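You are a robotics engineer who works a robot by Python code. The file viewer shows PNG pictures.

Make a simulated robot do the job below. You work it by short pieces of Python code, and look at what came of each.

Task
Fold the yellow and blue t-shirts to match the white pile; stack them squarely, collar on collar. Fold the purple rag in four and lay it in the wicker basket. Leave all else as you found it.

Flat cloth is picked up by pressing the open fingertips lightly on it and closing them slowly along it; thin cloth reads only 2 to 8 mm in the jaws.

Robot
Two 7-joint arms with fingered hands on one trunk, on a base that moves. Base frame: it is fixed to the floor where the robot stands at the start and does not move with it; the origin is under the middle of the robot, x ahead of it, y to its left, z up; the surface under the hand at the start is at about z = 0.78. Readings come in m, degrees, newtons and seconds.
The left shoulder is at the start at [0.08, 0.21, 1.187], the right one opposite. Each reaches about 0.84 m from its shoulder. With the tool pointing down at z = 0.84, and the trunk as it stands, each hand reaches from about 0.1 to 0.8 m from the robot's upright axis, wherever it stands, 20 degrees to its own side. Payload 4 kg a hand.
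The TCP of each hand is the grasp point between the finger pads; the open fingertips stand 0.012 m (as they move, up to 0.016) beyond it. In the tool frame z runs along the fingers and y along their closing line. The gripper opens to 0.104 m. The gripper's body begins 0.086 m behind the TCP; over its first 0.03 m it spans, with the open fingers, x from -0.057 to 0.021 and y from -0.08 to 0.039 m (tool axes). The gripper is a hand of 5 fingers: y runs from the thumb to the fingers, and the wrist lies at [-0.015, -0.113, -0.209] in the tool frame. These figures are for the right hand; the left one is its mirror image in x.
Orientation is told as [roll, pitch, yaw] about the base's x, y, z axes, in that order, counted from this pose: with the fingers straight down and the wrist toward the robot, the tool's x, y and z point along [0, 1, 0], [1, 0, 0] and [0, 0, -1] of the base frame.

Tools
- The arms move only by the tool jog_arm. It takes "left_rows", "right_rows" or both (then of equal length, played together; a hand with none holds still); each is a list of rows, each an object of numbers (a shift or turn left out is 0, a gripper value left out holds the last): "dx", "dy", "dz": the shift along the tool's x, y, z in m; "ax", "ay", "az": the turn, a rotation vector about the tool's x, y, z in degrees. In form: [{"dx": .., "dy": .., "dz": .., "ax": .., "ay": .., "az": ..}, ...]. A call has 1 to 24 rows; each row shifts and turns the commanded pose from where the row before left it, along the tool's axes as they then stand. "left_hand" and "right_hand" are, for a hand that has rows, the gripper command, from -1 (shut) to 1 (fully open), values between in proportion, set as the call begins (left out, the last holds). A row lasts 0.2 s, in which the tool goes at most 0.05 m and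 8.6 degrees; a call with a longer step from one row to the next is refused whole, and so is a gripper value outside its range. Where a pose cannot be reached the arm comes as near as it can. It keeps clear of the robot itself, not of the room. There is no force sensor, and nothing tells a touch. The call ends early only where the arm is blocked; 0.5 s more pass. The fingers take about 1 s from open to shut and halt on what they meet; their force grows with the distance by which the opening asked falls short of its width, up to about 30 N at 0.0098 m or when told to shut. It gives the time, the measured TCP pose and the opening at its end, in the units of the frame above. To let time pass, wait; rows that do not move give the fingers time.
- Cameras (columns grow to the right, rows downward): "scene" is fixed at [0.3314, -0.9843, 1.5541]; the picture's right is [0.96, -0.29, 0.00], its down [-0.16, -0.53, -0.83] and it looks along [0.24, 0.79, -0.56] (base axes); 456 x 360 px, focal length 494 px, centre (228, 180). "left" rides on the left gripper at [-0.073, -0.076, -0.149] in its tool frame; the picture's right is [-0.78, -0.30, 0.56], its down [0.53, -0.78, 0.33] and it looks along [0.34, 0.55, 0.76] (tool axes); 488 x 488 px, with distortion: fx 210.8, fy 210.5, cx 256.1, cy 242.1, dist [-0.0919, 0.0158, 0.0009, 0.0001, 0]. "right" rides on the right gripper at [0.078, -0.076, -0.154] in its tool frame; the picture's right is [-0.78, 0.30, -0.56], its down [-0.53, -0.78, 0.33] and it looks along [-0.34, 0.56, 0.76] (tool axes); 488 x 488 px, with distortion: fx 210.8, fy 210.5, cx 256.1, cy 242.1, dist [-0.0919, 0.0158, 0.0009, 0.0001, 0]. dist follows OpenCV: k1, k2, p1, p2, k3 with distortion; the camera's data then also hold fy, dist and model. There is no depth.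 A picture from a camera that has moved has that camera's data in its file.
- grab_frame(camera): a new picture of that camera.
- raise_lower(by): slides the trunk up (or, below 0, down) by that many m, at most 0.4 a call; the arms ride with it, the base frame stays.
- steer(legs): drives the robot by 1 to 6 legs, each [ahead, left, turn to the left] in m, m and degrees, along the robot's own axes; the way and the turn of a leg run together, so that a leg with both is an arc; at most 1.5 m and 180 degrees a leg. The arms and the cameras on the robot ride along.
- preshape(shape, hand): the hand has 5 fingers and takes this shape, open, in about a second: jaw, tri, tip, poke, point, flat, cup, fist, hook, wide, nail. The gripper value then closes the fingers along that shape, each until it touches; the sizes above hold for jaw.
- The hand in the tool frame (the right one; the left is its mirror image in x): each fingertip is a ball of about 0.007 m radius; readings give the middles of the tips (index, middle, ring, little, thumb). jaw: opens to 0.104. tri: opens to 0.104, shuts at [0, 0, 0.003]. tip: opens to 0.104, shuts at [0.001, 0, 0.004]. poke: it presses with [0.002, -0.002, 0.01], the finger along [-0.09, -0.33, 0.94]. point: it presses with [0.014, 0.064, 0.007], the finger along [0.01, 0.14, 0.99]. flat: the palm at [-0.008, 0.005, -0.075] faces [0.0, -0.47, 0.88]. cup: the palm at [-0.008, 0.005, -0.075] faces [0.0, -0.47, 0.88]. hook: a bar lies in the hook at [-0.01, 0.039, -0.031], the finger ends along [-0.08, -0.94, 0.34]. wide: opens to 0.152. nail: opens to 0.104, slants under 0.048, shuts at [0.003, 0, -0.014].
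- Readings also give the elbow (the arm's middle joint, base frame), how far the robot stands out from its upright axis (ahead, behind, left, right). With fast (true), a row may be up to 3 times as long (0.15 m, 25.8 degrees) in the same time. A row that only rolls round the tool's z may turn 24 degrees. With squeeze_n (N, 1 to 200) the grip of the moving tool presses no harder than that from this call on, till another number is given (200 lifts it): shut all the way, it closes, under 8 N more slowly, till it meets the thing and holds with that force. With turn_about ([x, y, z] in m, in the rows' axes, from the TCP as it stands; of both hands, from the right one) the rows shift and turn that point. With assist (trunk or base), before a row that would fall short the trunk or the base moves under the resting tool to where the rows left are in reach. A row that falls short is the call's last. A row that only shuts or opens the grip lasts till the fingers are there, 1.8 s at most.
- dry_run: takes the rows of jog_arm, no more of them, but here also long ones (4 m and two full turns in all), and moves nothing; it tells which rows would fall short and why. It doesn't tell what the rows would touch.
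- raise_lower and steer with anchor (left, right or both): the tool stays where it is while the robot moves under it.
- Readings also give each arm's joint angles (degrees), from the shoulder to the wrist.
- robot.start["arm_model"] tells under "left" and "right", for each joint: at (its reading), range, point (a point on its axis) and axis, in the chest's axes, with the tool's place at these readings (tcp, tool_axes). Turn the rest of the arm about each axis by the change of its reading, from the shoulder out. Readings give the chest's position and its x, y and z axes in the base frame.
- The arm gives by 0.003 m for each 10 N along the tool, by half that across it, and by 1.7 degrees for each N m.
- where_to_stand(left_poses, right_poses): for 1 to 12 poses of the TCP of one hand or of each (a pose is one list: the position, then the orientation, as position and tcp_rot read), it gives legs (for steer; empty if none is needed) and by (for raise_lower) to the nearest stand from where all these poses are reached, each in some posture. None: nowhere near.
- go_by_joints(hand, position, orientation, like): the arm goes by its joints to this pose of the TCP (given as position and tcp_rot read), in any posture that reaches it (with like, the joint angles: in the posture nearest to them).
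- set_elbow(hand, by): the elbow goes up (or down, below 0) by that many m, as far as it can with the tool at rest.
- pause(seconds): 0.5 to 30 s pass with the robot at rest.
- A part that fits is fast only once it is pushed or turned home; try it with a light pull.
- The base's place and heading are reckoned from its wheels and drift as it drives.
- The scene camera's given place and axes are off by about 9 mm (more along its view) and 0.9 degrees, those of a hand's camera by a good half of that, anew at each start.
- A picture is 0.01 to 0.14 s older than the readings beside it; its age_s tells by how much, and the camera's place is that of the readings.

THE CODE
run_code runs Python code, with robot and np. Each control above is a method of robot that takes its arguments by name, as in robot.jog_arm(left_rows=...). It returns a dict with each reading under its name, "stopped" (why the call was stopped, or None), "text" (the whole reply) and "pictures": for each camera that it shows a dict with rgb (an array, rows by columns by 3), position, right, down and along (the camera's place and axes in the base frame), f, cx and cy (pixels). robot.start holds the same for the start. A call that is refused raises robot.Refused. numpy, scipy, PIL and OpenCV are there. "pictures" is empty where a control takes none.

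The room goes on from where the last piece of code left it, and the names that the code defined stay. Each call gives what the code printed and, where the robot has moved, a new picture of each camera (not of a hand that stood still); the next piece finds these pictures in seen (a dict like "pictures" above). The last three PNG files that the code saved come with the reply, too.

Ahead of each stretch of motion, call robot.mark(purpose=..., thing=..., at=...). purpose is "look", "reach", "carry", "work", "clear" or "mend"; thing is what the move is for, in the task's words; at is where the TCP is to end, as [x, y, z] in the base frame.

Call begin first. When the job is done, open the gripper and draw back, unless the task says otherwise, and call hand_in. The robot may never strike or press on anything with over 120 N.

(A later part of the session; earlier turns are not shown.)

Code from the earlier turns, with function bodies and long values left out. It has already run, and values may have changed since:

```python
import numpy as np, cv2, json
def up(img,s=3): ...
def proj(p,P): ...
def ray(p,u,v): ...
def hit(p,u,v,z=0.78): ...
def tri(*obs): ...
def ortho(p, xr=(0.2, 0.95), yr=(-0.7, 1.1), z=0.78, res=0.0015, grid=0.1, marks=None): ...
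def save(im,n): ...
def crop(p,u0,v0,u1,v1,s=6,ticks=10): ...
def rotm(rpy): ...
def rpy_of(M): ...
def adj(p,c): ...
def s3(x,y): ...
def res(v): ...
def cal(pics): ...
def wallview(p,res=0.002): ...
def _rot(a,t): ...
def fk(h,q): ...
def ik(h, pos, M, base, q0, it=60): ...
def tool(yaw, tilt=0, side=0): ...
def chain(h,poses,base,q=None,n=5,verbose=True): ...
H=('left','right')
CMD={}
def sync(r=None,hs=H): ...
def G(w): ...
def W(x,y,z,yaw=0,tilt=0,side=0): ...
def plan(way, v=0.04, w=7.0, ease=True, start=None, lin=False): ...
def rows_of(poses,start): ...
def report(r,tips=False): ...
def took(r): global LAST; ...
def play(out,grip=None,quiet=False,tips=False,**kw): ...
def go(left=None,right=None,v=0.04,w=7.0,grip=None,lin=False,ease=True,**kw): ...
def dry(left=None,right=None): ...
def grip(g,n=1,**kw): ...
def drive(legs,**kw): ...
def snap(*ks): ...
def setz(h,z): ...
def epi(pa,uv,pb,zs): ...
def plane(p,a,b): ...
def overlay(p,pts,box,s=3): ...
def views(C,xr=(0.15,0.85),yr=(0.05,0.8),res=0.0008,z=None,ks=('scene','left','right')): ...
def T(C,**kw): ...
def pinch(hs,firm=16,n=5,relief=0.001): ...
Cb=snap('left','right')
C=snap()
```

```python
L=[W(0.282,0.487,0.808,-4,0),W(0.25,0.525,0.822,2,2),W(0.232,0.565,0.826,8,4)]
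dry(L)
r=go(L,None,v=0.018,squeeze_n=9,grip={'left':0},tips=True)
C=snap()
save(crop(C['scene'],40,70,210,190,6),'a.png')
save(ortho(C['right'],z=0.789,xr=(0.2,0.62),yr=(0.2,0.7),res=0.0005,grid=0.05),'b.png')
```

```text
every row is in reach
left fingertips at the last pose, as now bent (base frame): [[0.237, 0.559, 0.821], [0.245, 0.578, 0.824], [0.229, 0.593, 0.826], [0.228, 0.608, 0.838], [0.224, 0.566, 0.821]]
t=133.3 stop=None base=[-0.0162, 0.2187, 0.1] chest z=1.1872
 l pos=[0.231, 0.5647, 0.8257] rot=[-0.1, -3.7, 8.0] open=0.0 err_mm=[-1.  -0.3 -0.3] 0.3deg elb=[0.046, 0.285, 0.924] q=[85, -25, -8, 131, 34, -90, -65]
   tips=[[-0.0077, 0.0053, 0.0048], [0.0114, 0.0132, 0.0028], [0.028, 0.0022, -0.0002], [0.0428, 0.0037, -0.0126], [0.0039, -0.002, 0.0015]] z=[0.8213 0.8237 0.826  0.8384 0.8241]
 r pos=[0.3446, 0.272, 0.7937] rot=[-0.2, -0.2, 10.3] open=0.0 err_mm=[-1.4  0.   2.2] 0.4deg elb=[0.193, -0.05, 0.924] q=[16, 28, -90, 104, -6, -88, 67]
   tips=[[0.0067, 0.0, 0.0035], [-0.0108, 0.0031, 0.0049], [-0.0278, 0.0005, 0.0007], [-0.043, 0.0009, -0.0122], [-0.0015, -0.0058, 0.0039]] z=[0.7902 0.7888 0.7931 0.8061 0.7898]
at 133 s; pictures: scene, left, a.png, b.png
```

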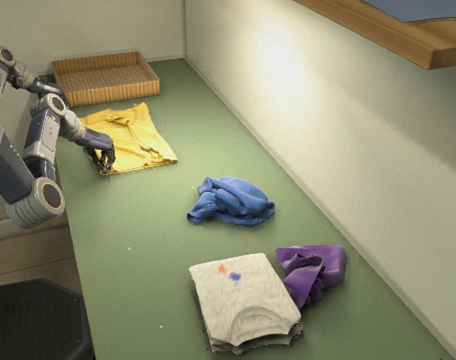

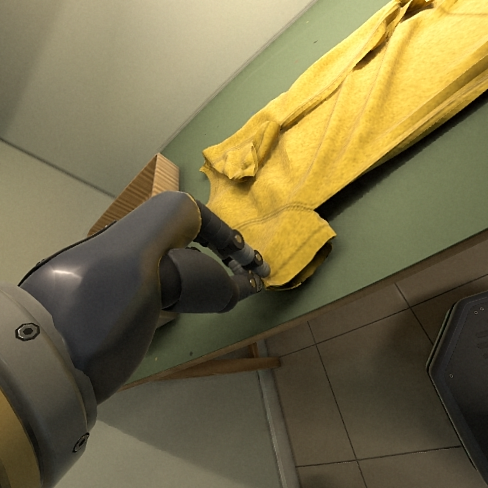

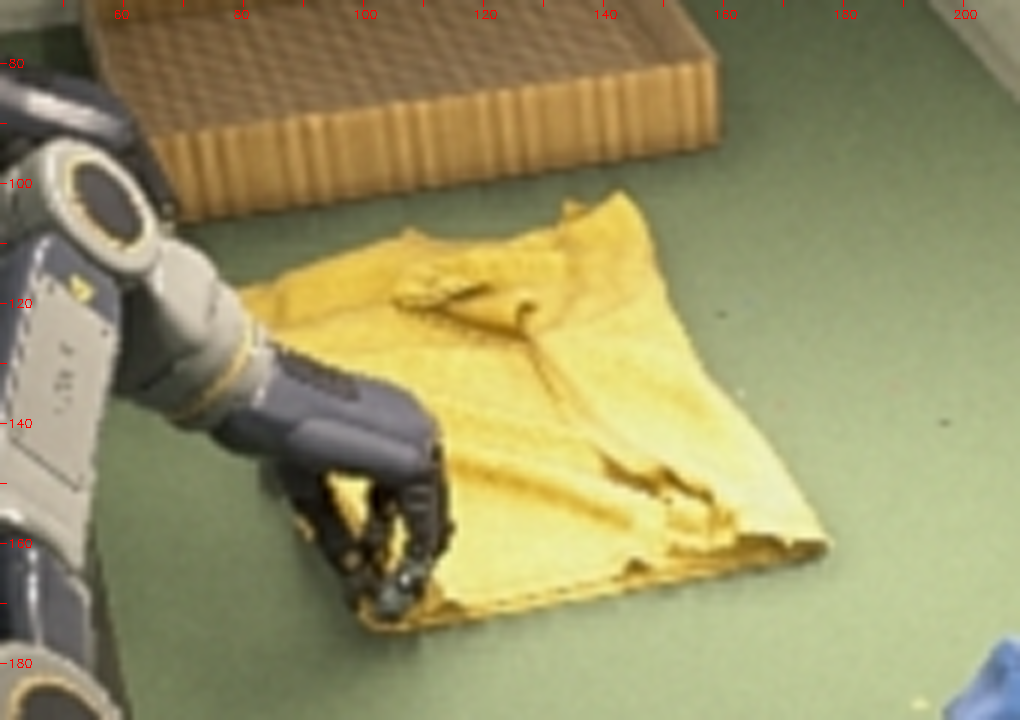

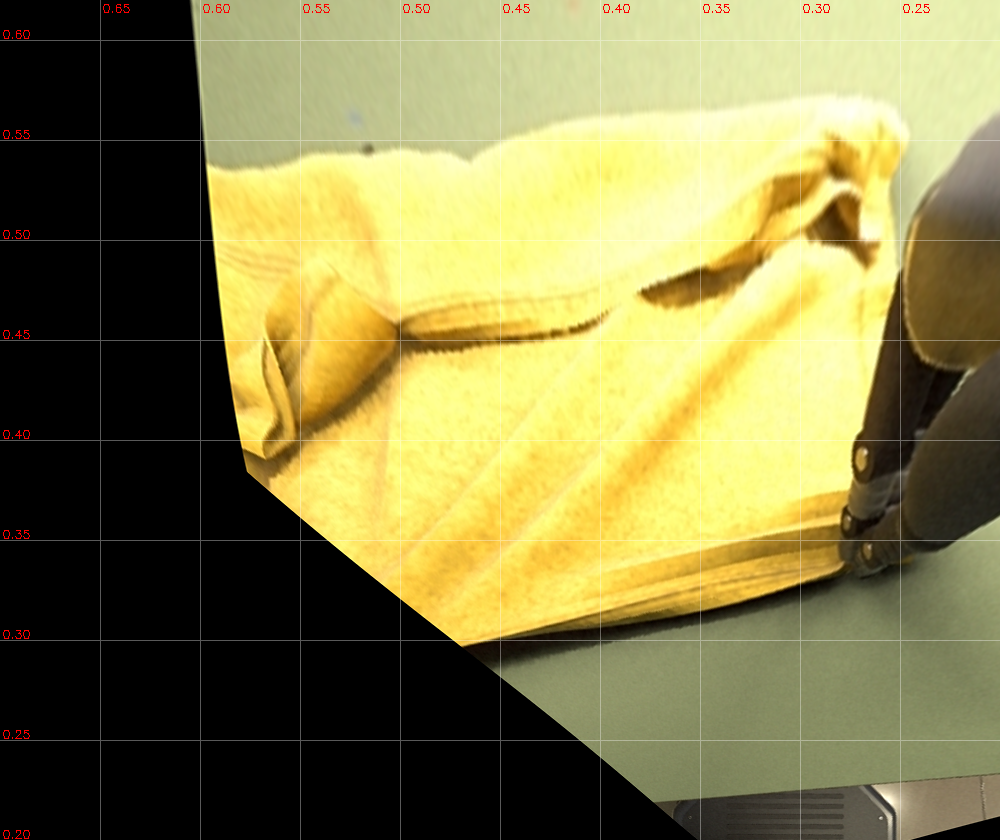

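```python
print([hit(C['scene'],u,v,0.793).round(3) for u,v in ((143,101.5),(148,112),(152,124),(166,141),(177.5,160.5))])
L=[W(0.258,0.572,0.875,5,0),W(0.335,0.578,0.905,0,-5),W(0.42,0.582,0.875,-4,-12),W(0.466,0.584,0.83,-6,-16)]
Rr=[W(0.348,0.272,0.815,12,-2),W(0.385,0.273,0.832,14,-8),W(0.42,0.275,0.822,16,-14),W(0.440,0.276,0.806,16,-18)]
dry(L,Rr)
r=go(L,Rr,v=0.02,w=4,grip={'left':0,'right':0},squeeze_n=9,tips=True)
C=snap()
save(crop(C['scene'],40,70,210,190,6),'a.png')
save(ortho(C['scene'],z=0.792,xr=(0.25,0.7),yr=(0.2,0.75),res=0.0006,grid=0.05),'b.png')
save(ortho(C['left'],z=0.792,xr=(0.25,0.7),yr=(0.2,0.75),res=0.0006,grid=0.05),'c.png')
```

```text
[array([0.524, 0.673, 0.793]), array([0.528, 0.583, 0.793]), array([0.526, 0.491, 0.793]), array([0.55 , 0.366, 0.793]), array([0.56 , 0.242, 0.793])]
every row is in reach
left fingertips at the last pose, as now bent (base frame): [[0.467, 0.576, 0.824], [0.478, 0.594, 0.823], [0.47, 0.612, 0.829], [0.476, 0.626, 0.84], [0.463, 0.588, 0.828]]
right fingertips at the last pose, as now bent (base frame): [[0.436, 0.282, 0.804], [0.443, 0.266, 0.801], [0.446, 0.249, 0.806], [0.456, 0.236, 0.818], [0.432, 0.273, 0.805]]
t=137.7 stop=None base=[-0.0162, 0.2187, 0.1] chest z=1.1869
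 l pos=[0.4643, 0.5844, 0.83] rot=[-0.2, 16.2, -6.2] open=0.0 err_mm=[-1.7  0.4  0. ] 0.3deg elb=[0.151, 0.552, 0.927] q=[50, 33, -34, 86, 26, -94, -17]
   tips=[[-0.0075, 0.0047, 0.0051], [0.0114, 0.0132, 0.0028], [0.028, 0.0022, -0.0002], [0.0428, 0.0037, -0.0126], [0.0039, -0.002, 0.0015]] z=[0.8238 0.8236 0.8295 0.8409 0.8291]
 r pos=[0.4384, 0.2758, 0.8071] rot=[-0.1, 17.9, 15.9] open=0.0 err_mm=[-1.6 -0.2  1.1] 0.2deg elb=[0.274, -0.017, 0.976] q=[2, 47, -65, 79, 28, -86, 46]
   tips=[[0.0066, 0.0011, 0.0041], [-0.0121, 0.0029, 0.0054], [-0.0278, 0.0005, 0.0007], [-0.043, 0.0009, -0.0122], [-0.001, -0.0039, 0.0042]] z=[0.8028 0.8011 0.8063 0.8185 0.8043]
at 138 s; pictures: scene, right, left, a.png, b.png, c.png
```

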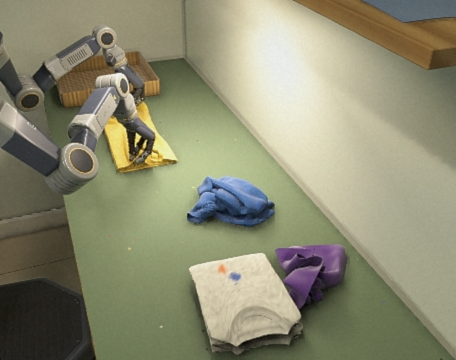

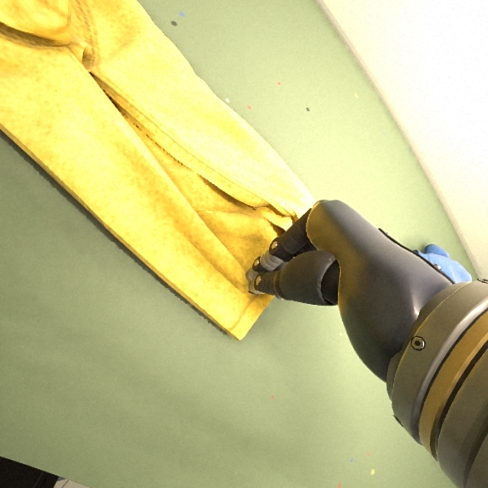

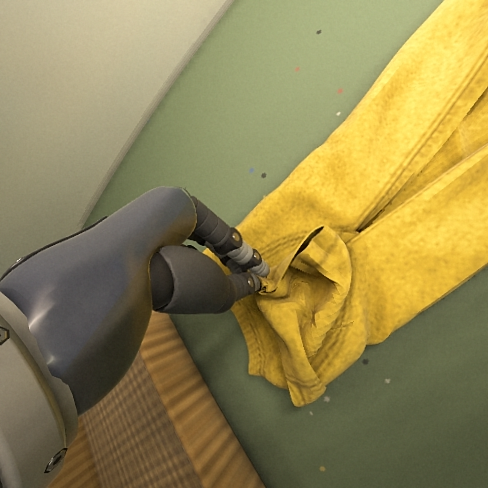

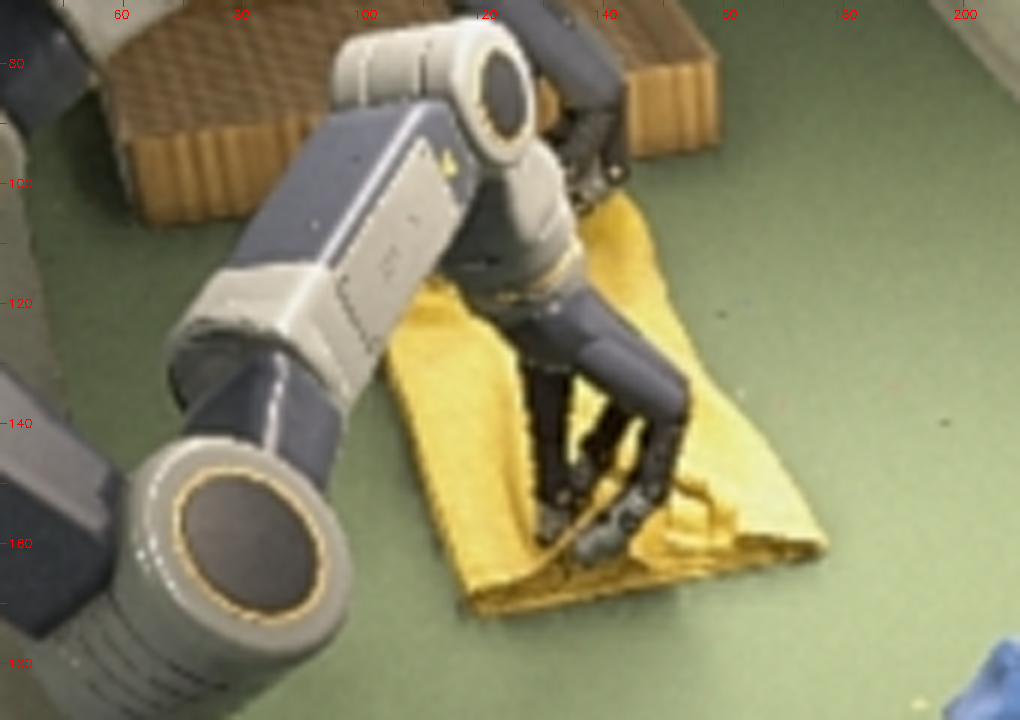

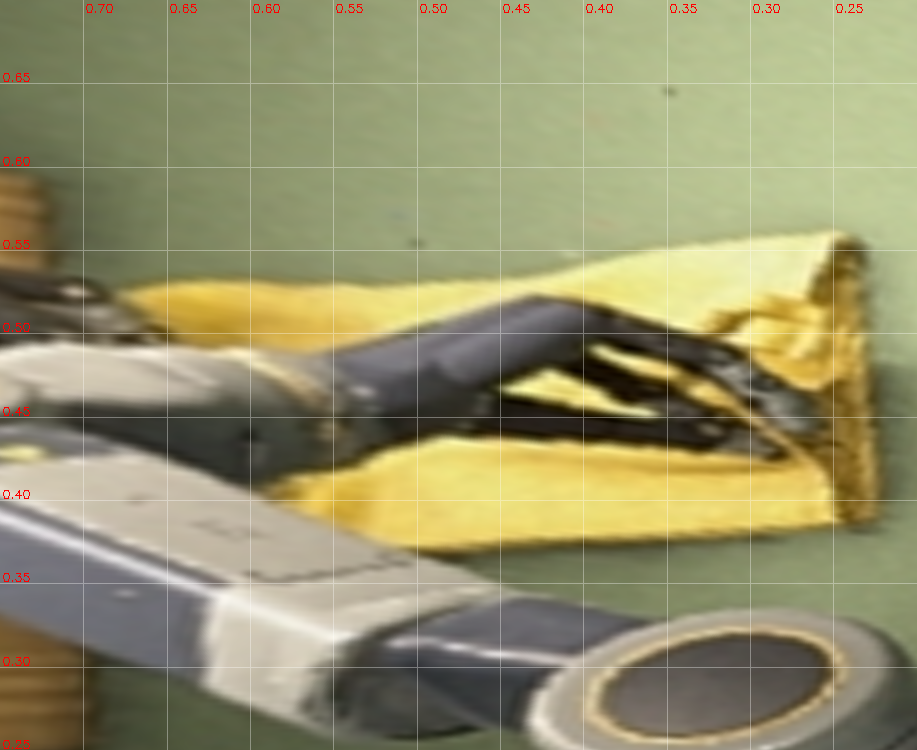

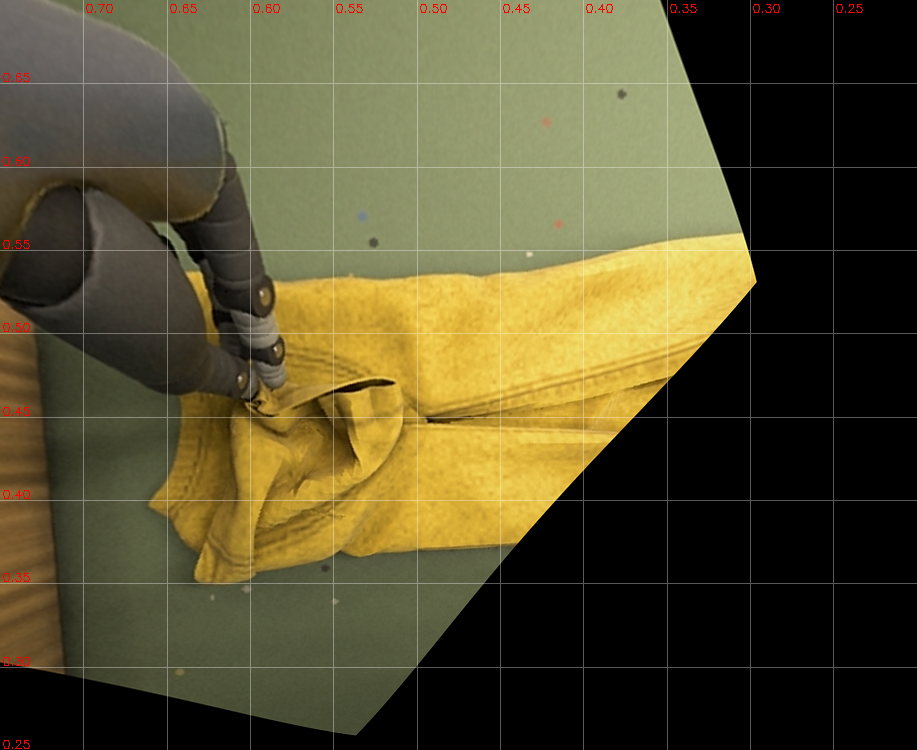

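```python
go([W(0.485,0.585,0.828,-6,-18),W(0.499,0.585,0.817,-6,-20)],[W(0.440,0.276,0.804,16,-18),W(0.440,0.276,0.802,16,-18)],v=0.012,quiet=True)
Cb=snap('left')
robot.mark(purpose='clear',thing='yellow t-shirt near side',at=[0.52,0.62,0.93])
grip({'left':0.022,'right':0.022},quiet=True)
L=[W(0.51,0.586,0.83,-8,-18),W(0.522,0.60,0.875,-20,-8),W(0.51,0.635,0.935,-45,3)]
Rr=[W(0.452,0.277,0.814,16,-16),W(0.455,0.285,0.87,25,-6),W(0.40,0.33,0.95,45,3)]
r=go(L,Rr,v=[0.015,0.03,0.04])
C=snap(); views(C,ks=('scene','left','right'),xr=(0.25,0.65),yr=(0.15,0.75),res=0.0006,z=0.793)
```

```text
t=142.7 stop=None base=[-0.0162, 0.2187, 0.1] chest z=1.1863
 l pos=[0.5088, 0.6351, 0.9347] rot=[-0.2, -3.2, -45.1] open=0.0233 err_mm=[-1.2  0.1 -0.3] 0.3deg elb=[0.194, 0.618, 0.992] q=[53, 53, -25, 67, 60, -99, -61]
 r pos=[0.398, 0.33, 0.9516] rot=[-0.4, -3.0, 45.1] open=0.0218 err_mm=[-2.   0.   1.6] 0.4deg elb=[0.299, -0.03, 1.007] q=[5, 55, -66, 104, 34, -84, 32]
at 143 s; pictures: scene, right, left, v_scene.png, v_left.png, v_right.png
```

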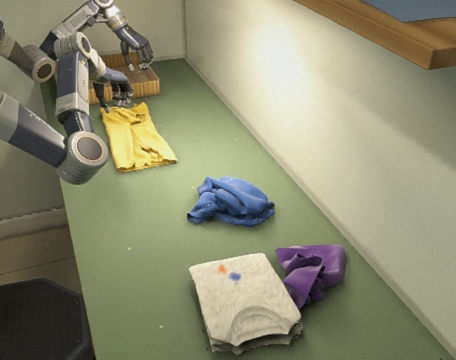

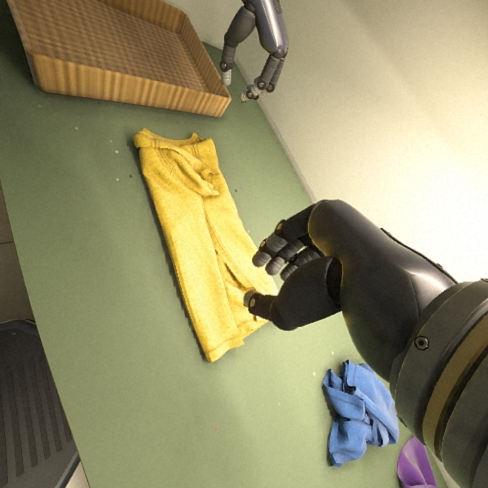

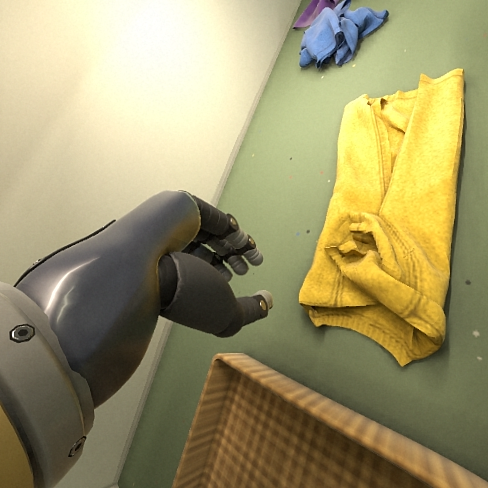

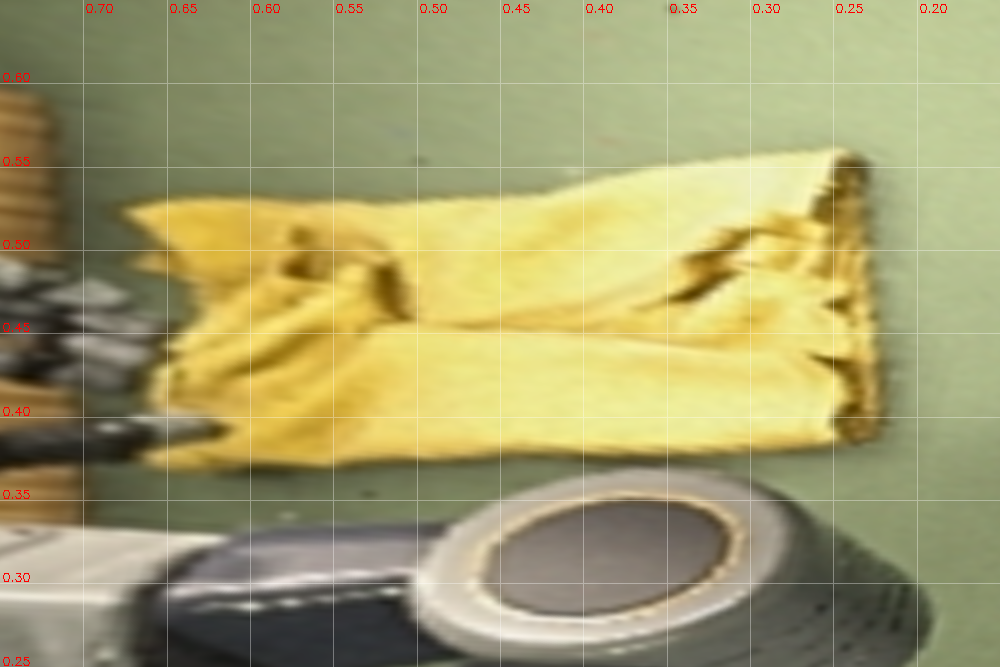

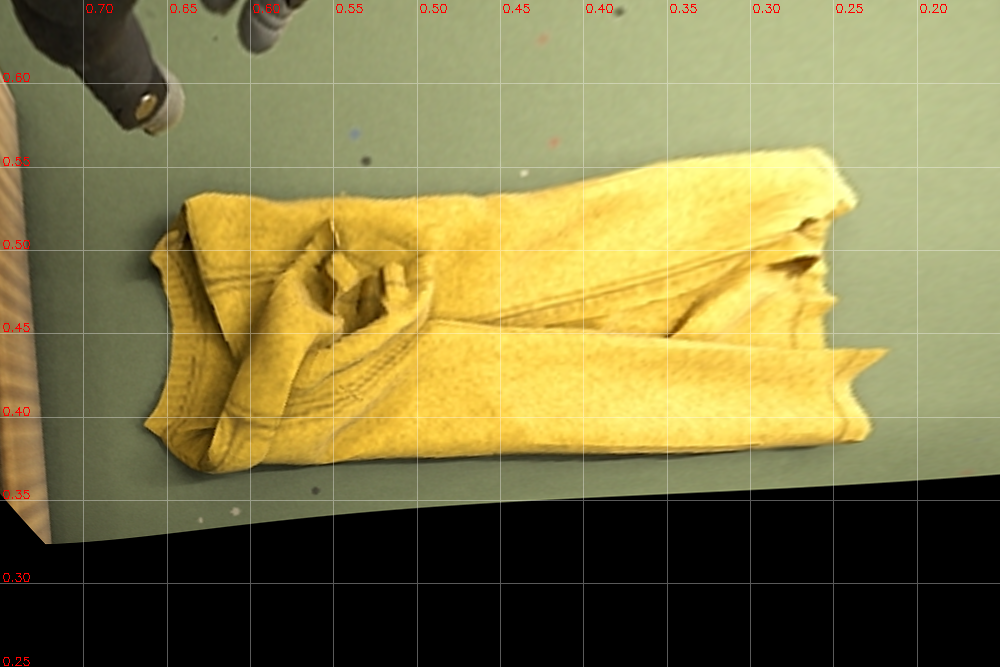

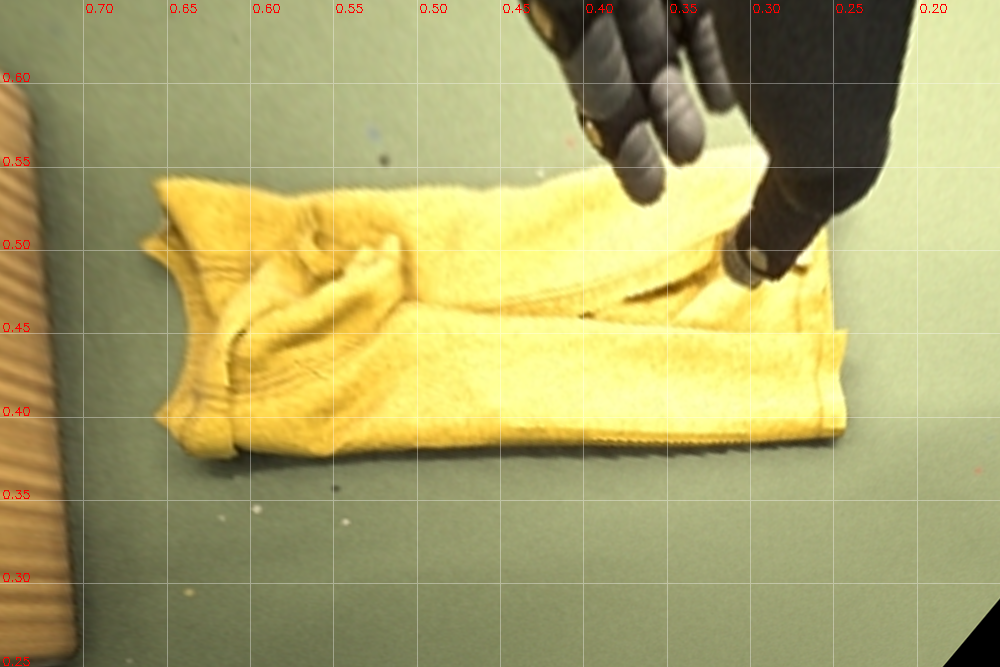

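```python
C12=C
robot.mark(purpose='mend',thing='yellow t-shirt near fold',at=[0.398,0.505,0.797])
L=[W(0.512,0.56,0.87,-80),W(0.512,0.538,0.825,-88),W(0.512,0.538,0.797,-88)]
Rr=[W(0.398,0.46,0.885,70),W(0.398,0.503,0.825,80),W(0.398,0.505,0.797,80)]
dry(L,Rr)
r=go(L,Rr,v=[0.04,0.03,0.015],w=8,grip={'left':0.104,'right':0.09},tips=True)
C=snap()
save(crop(C['scene'],40,70,210,190,6),'a.png')
```

```text
every row is in reach
left fingertips at the last pose, as now bent (base frame): [[0.505, 0.52, 0.793], [0.522, 0.52, 0.793], [0.539, 0.521, 0.797], [0.554, 0.518, 0.809], [0.51, 0.557, 0.794]]
right fingertips at the last pose, as now bent (base frame): [[0.394, 0.524, 0.794], [0.411, 0.521, 0.794], [0.427, 0.519, 0.798], [0.442, 0.518, 0.81], [0.394, 0.485, 0.795]]
t=145.0 stop=None base=[-0.0162, 0.2187, 0.1] chest z=1.1873
 l pos=[0.5107, 0.5374, 0.7974] rot=[-0.3, -0.3, -88.0] open=0.1014 err_mm=[-1.3 -0.6  0.4] 0.4deg elb=[0.229, 0.58, 0.986] q=[39, 51, -34, 45, 63, -99, -100]
   tips=[[-0.006, 0.0577, 0.0031], [0.011, 0.0592, 0.0032], [0.0271, 0.0603, 0.0], [0.0438, 0.0566, -0.0183], [-0.0001, -0.0596, 0.001]] z=[0.7946 0.7945 0.7976 0.8158 0.7961]
 r pos=[0.397, 0.5054, 0.7995] rot=[0.0, 0.0, 79.9] open=0.091 err_mm=[-1.   0.4  2.5] 0.1deg elb=[0.291, 0.106, 1.018] q=[-27, 58, -63, 48, 58, -50, -16]
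   tips=[[0.0057, 0.0523, 0.0041], [-0.0113, 0.052, 0.0038], [-0.0275, 0.0529, -0.0002], [-0.0433, 0.0532, -0.017], [0.0005, -0.0529, 0.0026]] z=[0.7954 0.7957 0.7997 0.8165 0.7969]
at 145 s; pictures: scene, right, left, a.png
```

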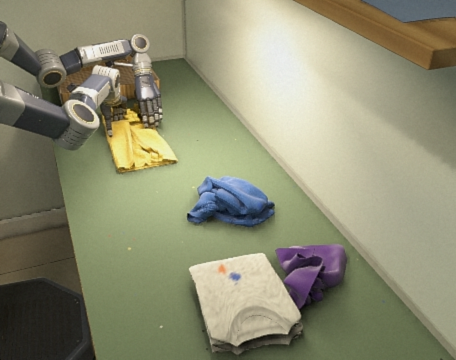

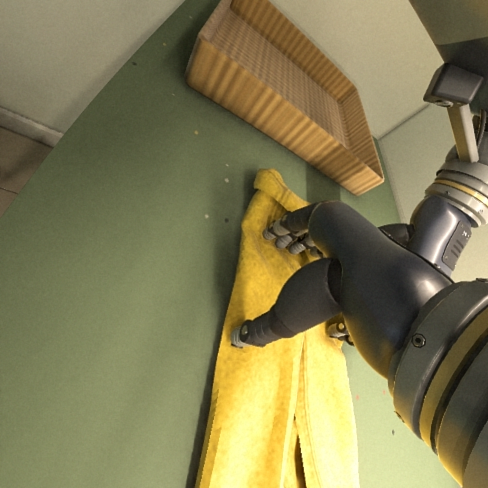

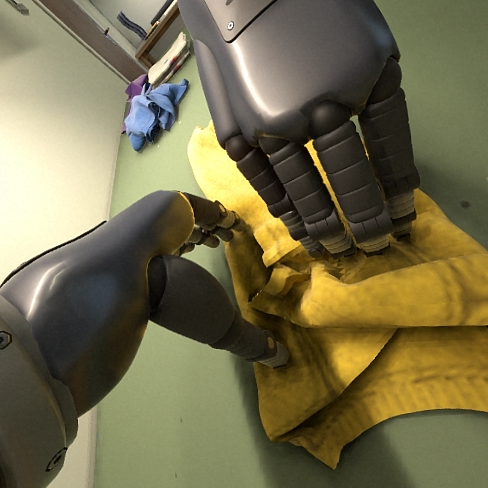

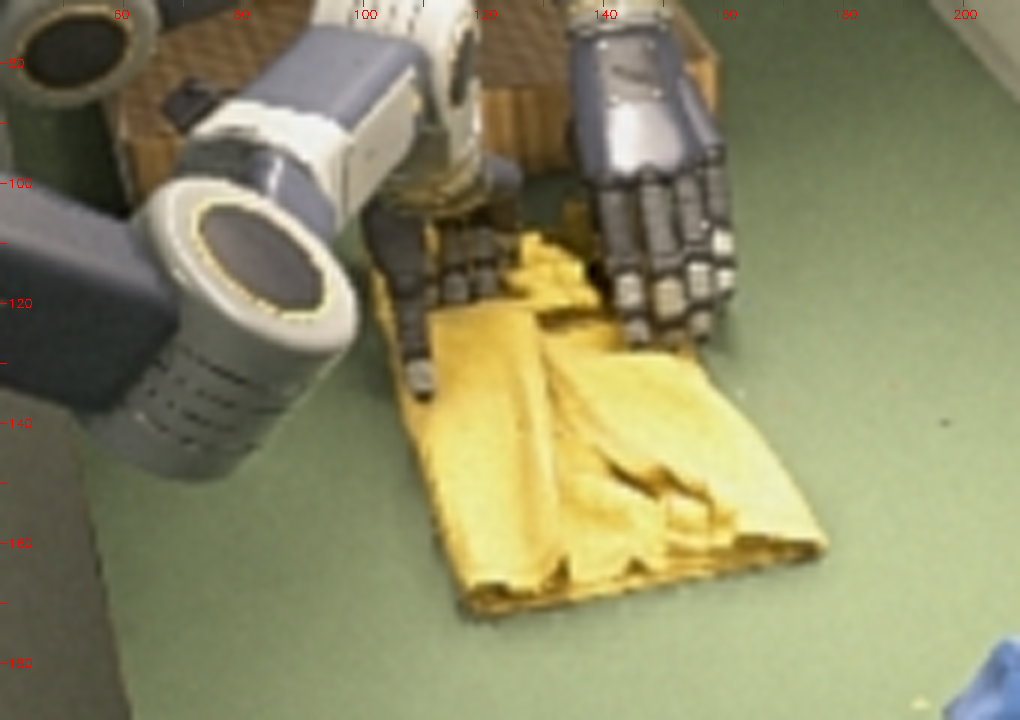

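```python
go([W(0.512,0.538,0.7925,-88,1)],[W(0.398,0.505,0.797,80,2.5)],v=0.01,tips=True)
r=go(None,[W(0.376,0.505,0.7965,80,2.5)],v=0.006,tips=True)
C=snap()
save(crop(C['scene'],40,70,210,190,6),'a.png')
save(ortho(C['right'],z=0.79,xr=(0.25,0.65),yr=(0.3,0.75),res=0.0006,grid=0.05),'b.png')
```

```text
t=145.6 stop=None base=[-0.0162, 0.2187, 0.1] chest z=1.1868
 l pos=[0.5108, 0.5376, 0.7935] rot=[0.0, -0.9, -88.0] open=0.1006 err_mm=[-1.2 -0.4  1. ] 0.1deg elb=[0.228, 0.579, 0.985] q=[39, 51, -34, 44, 63, -98, -101]
   tips=[[-0.0057, 0.0585, 0.0027], [0.0105, 0.0596, 0.0028], [0.0271, 0.0603, 0.0], [0.0438, 0.0566, -0.0183], [0.0008, -0.0597, 0.0016]] z=[0.7917 0.7916 0.7944 0.8127 0.791 ]
 r pos=[0.3971, 0.5047, 0.7979] rot=[-0.3, -2.4, 79.9] open=0.0914 err_mm=[-0.9 -0.3  0.9] 0.3deg elb=[0.292, 0.096, 1.014] q=[-25, 56, -64, 50, 58, -47, -15]
   tips=[[0.0057, 0.0523, 0.0041], [-0.0113, 0.052, 0.0038], [-0.0275, 0.0529, -0.0002], [-0.0433, 0.0532, -0.017], [0.0005, -0.0529, 0.0026]] z=[0.796  0.7963 0.8005 0.8173 0.7931]
t=147.5 stop=None base=[-0.0162, 0.2187, 0.1] chest z=1.1868
 l pos=[0.5107, 0.538, 0.7938] rot=[-0.1, -1.3, -88.0] open=0.091 err_mm=[-1.3  0.   1.3] 0.3deg elb=[0.229, 0.58, 0.986] q=[39, 51, -34, 44, 63, -98, -102]
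   tips=[[-0.0063, 0.0499, 0.005], [0.0118, 0.0595, 0.0042], [0.0271, 0.0603, 0.0], [0.0438, 0.0566, -0.0183], [-0.0014, -0.0567, 0.0005]] z=[0.7899 0.7909 0.7951 0.8133 0.792 ]
 r pos=[0.3746, 0.5049, 0.7972] rot=[-0.3, -2.3, 79.9] open=0.0914 err_mm=[-1.4 -0.1  0.7] 0.4deg elb=[0.288, 0.091, 1.006] q=[-24, 55, -66, 55, 54, -48, -10]
   tips=[[0.0057, 0.0523, 0.0041], [-0.0113, 0.052, 0.0038], [-0.0275, 0.0529, -0.0002], [-0.0433, 0.0532, -0.017], [0.0005, -0.0529, 0.0026]] z=[0.7952 0.7955 0.7997 0.8165 0.7925]
at 150 s; pictures: scene, right, left, a.png, b.png
```

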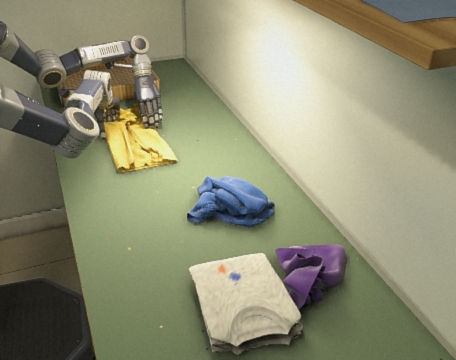

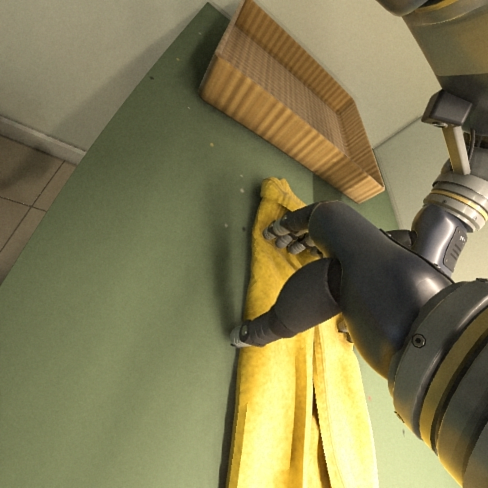

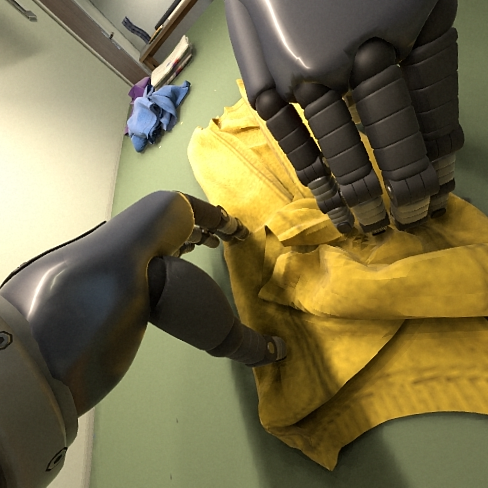

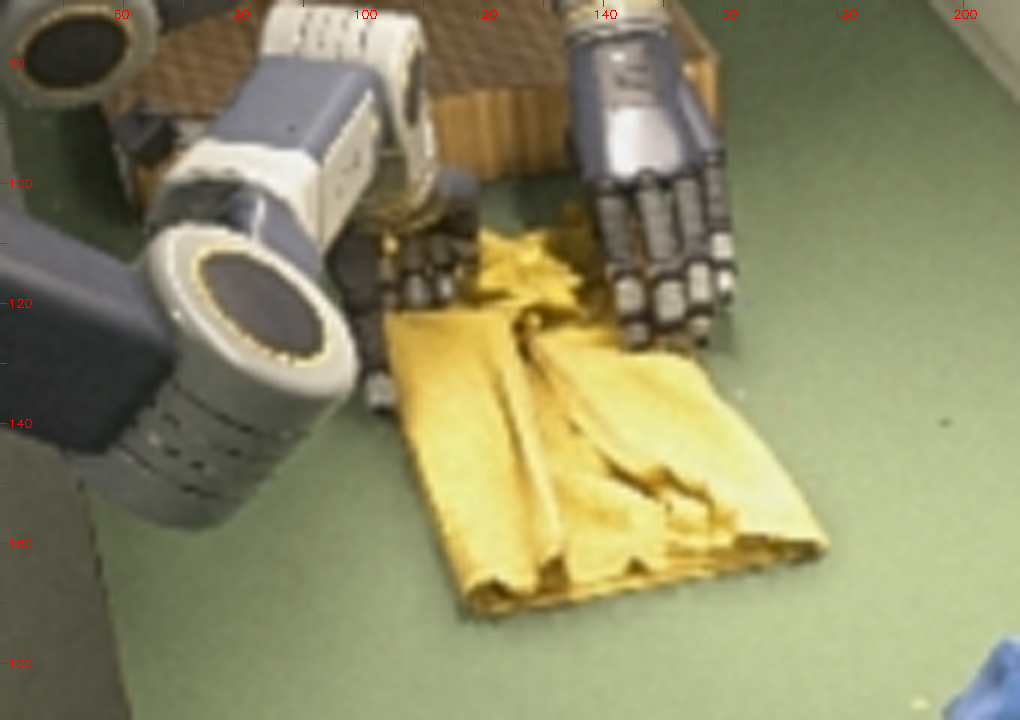

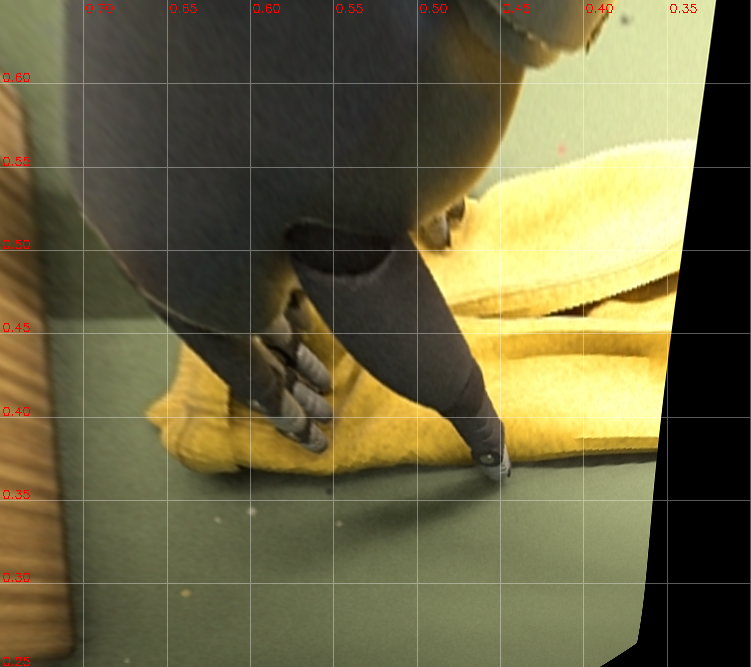

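```python
go(None,[W(0.368,0.503,0.7945,80,0.5),W(0.356,0.50,0.7935,80,0)],v=0.006,tips=True)
robot.mark(purpose='reach',thing='yellow t-shirt shoulders',at=[0.51,0.62,0.80])
L=[W(0.514,0.54,0.83,-88),W(0.52,0.625,0.885,-80)]
Rr=[W(0.354,0.50,0.83,80),W(0.365,0.50,0.90,75)]
r=go(L,Rr,v=[0.02,0.035])
C=snap(); views(C,ks=('scene','left','right'),xr=(0.25,0.65),yr=(0.15,0.75),res=0.0006,z=0.793)
```

```text
t=153.3 stop=None base=[-0.0162, 0.2187, 0.1] chest z=1.1868
 l pos=[0.5107, 0.5387, 0.7936] rot=[-0.1, -1.1, -88.0] open=0.0903 err_mm=[-1.3  0.7  1.1] 0.1deg elb=[0.229, 0.58, 0.986] q=[39, 51, -34, 44, 63, -98, -102]
   tips=[[-0.0063, 0.0515, 0.0048], [0.0118, 0.0595, 0.0042], [0.0271, 0.0603, 0.0], [0.0438, 0.0566, -0.0183], [-0.0009, -0.0562, 0.0013]] z=[0.7898 0.7905 0.7947 0.8129 0.7912]
 r pos=[0.3554, 0.4997, 0.7945] rot=[0.0, 0.0, 79.8] open=0.0914 err_mm=[-0.6 -0.3  1. ] 0.2deg elb=[0.286, 0.09, 1.003] q=[-24, 54, -67, 58, 51, -51, -6]
   tips=[[0.0057, 0.0523, 0.0041], [-0.0105, 0.0526, 0.0047], [-0.0275, 0.0529, -0.0002], [-0.0433, 0.0532, -0.017], [0.0005, -0.0529, 0.0026]] z=[0.7904 0.7898 0.7947 0.8115 0.7919]
t=155.6 stop=None base=[-0.0162, 0.2187, 0.1] chest z=1.1871
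 l pos=[0.5189, 0.6256, 0.885] rot=[0.1, -0.2, -80.0] open=0.098 err_mm=[-1.1  0.6  0. ] 0.2deg elb=[0.24, 0.621, 1.037] q=[45, 63, -31, 40, 65, -105, -98]
 r pos=[0.3637, 0.4998, 0.9012] rot=[0.1, 0.0, 75.4] open=0.091 err_mm=[-1.3 -0.2  1.2] 0.4deg elb=[0.311, 0.094, 1.042] q=[-23, 63, -63, 68, 51, -64, 5]
at 156 s; pictures: scene, right, left, v_scene.png, v_left.png, v_right.png
```

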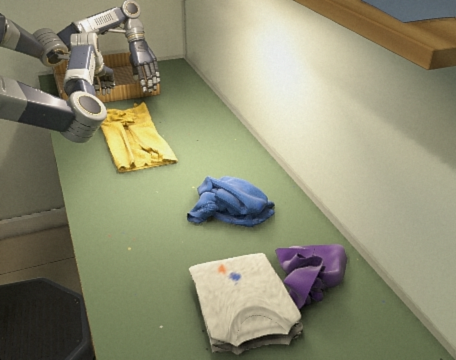

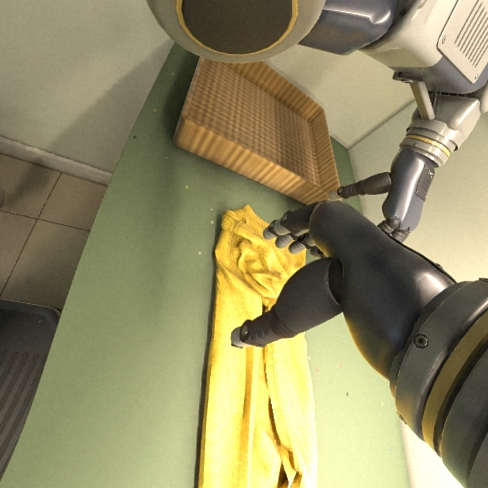

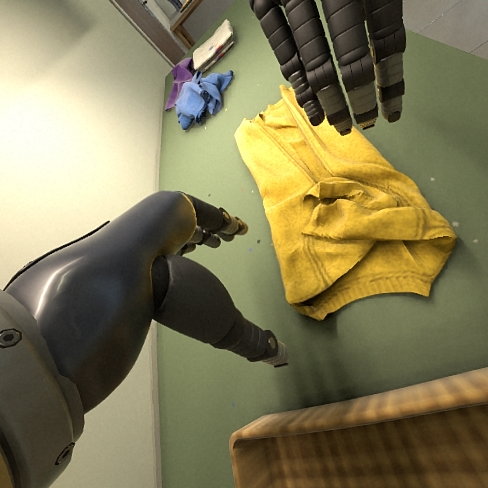

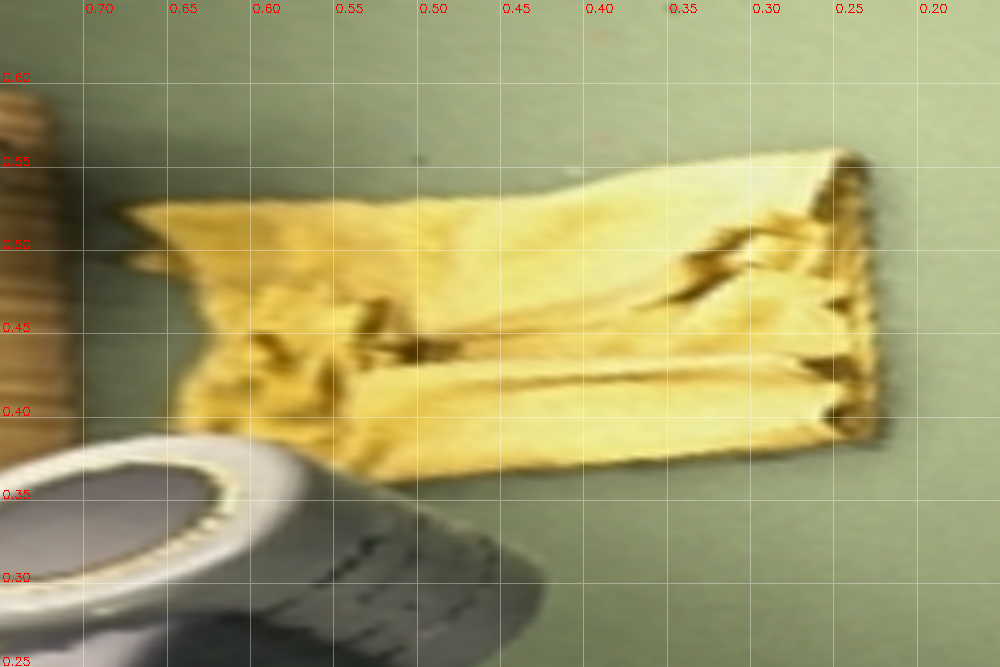

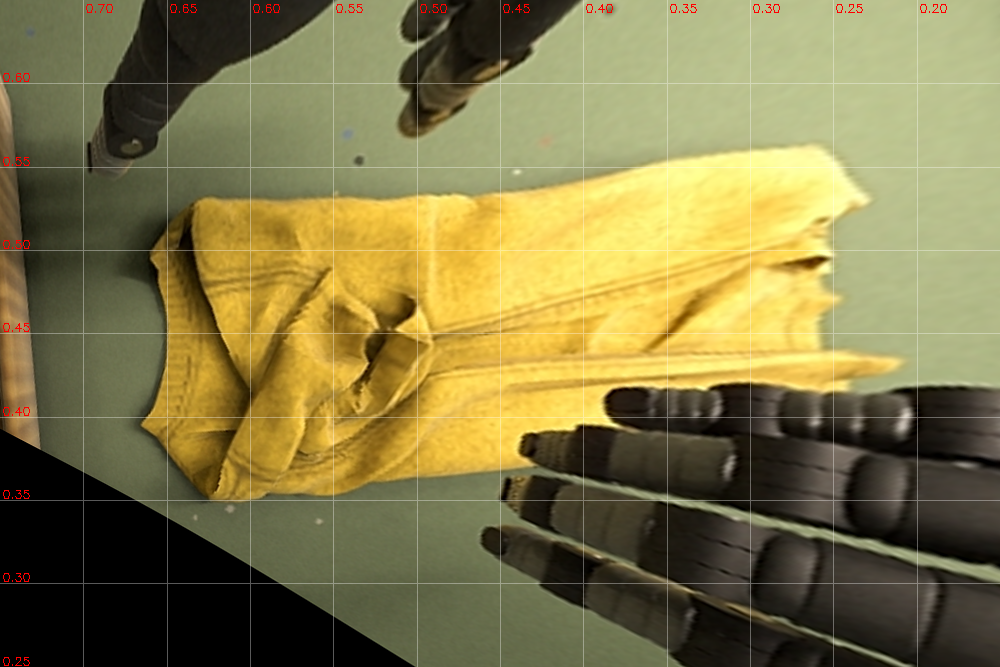

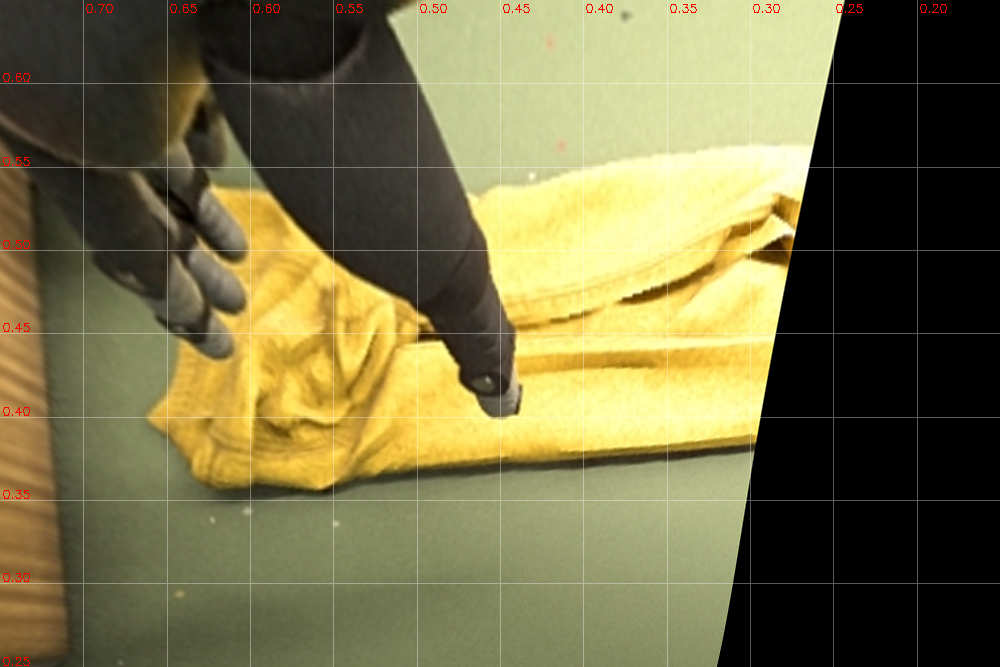

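```python
robot.mark(purpose='reach',thing='yellow t-shirt shoulders',at=[0.368,0.625,0.80])
r=drive([[-0.007,0.08,0]],anchor='left')
C=snap()
save(np.hstack([crop(C['left'],270,170,470,340,4),crop(C['right'],170,200,340,370,4)]),'a.png')
views(C,ks=('left','right'),xr=(0.3,0.6),yr=(0.45,0.75),res=0.0004,z=0.795)
```

```text
t=158.0 stop=None base=[-0.0268, 0.307, -0.2] chest z=1.1883
 l pos=[0.5188, 0.6251, 0.8848] rot=[0.1, -0.1, -80.1] open=0.098 err_mm=[0. 0. 0.] 0.0deg elb=[0.23, 0.677, 1.008] q=[41, 56, -33, 54, 66, -103, -85]
 r pos=[0.3569, 0.5798, 0.9007] rot=[0.1, 0.0, 75.2] open=0.091 err_mm=[0. 0. 0.] 0.0deg elb=[0.303, 0.175, 1.042] q=[-22, 63, -63, 68, 51, -64, 5]
at 158 s; pictures: scene, right, a.png, v_left.png, v_right.png
```

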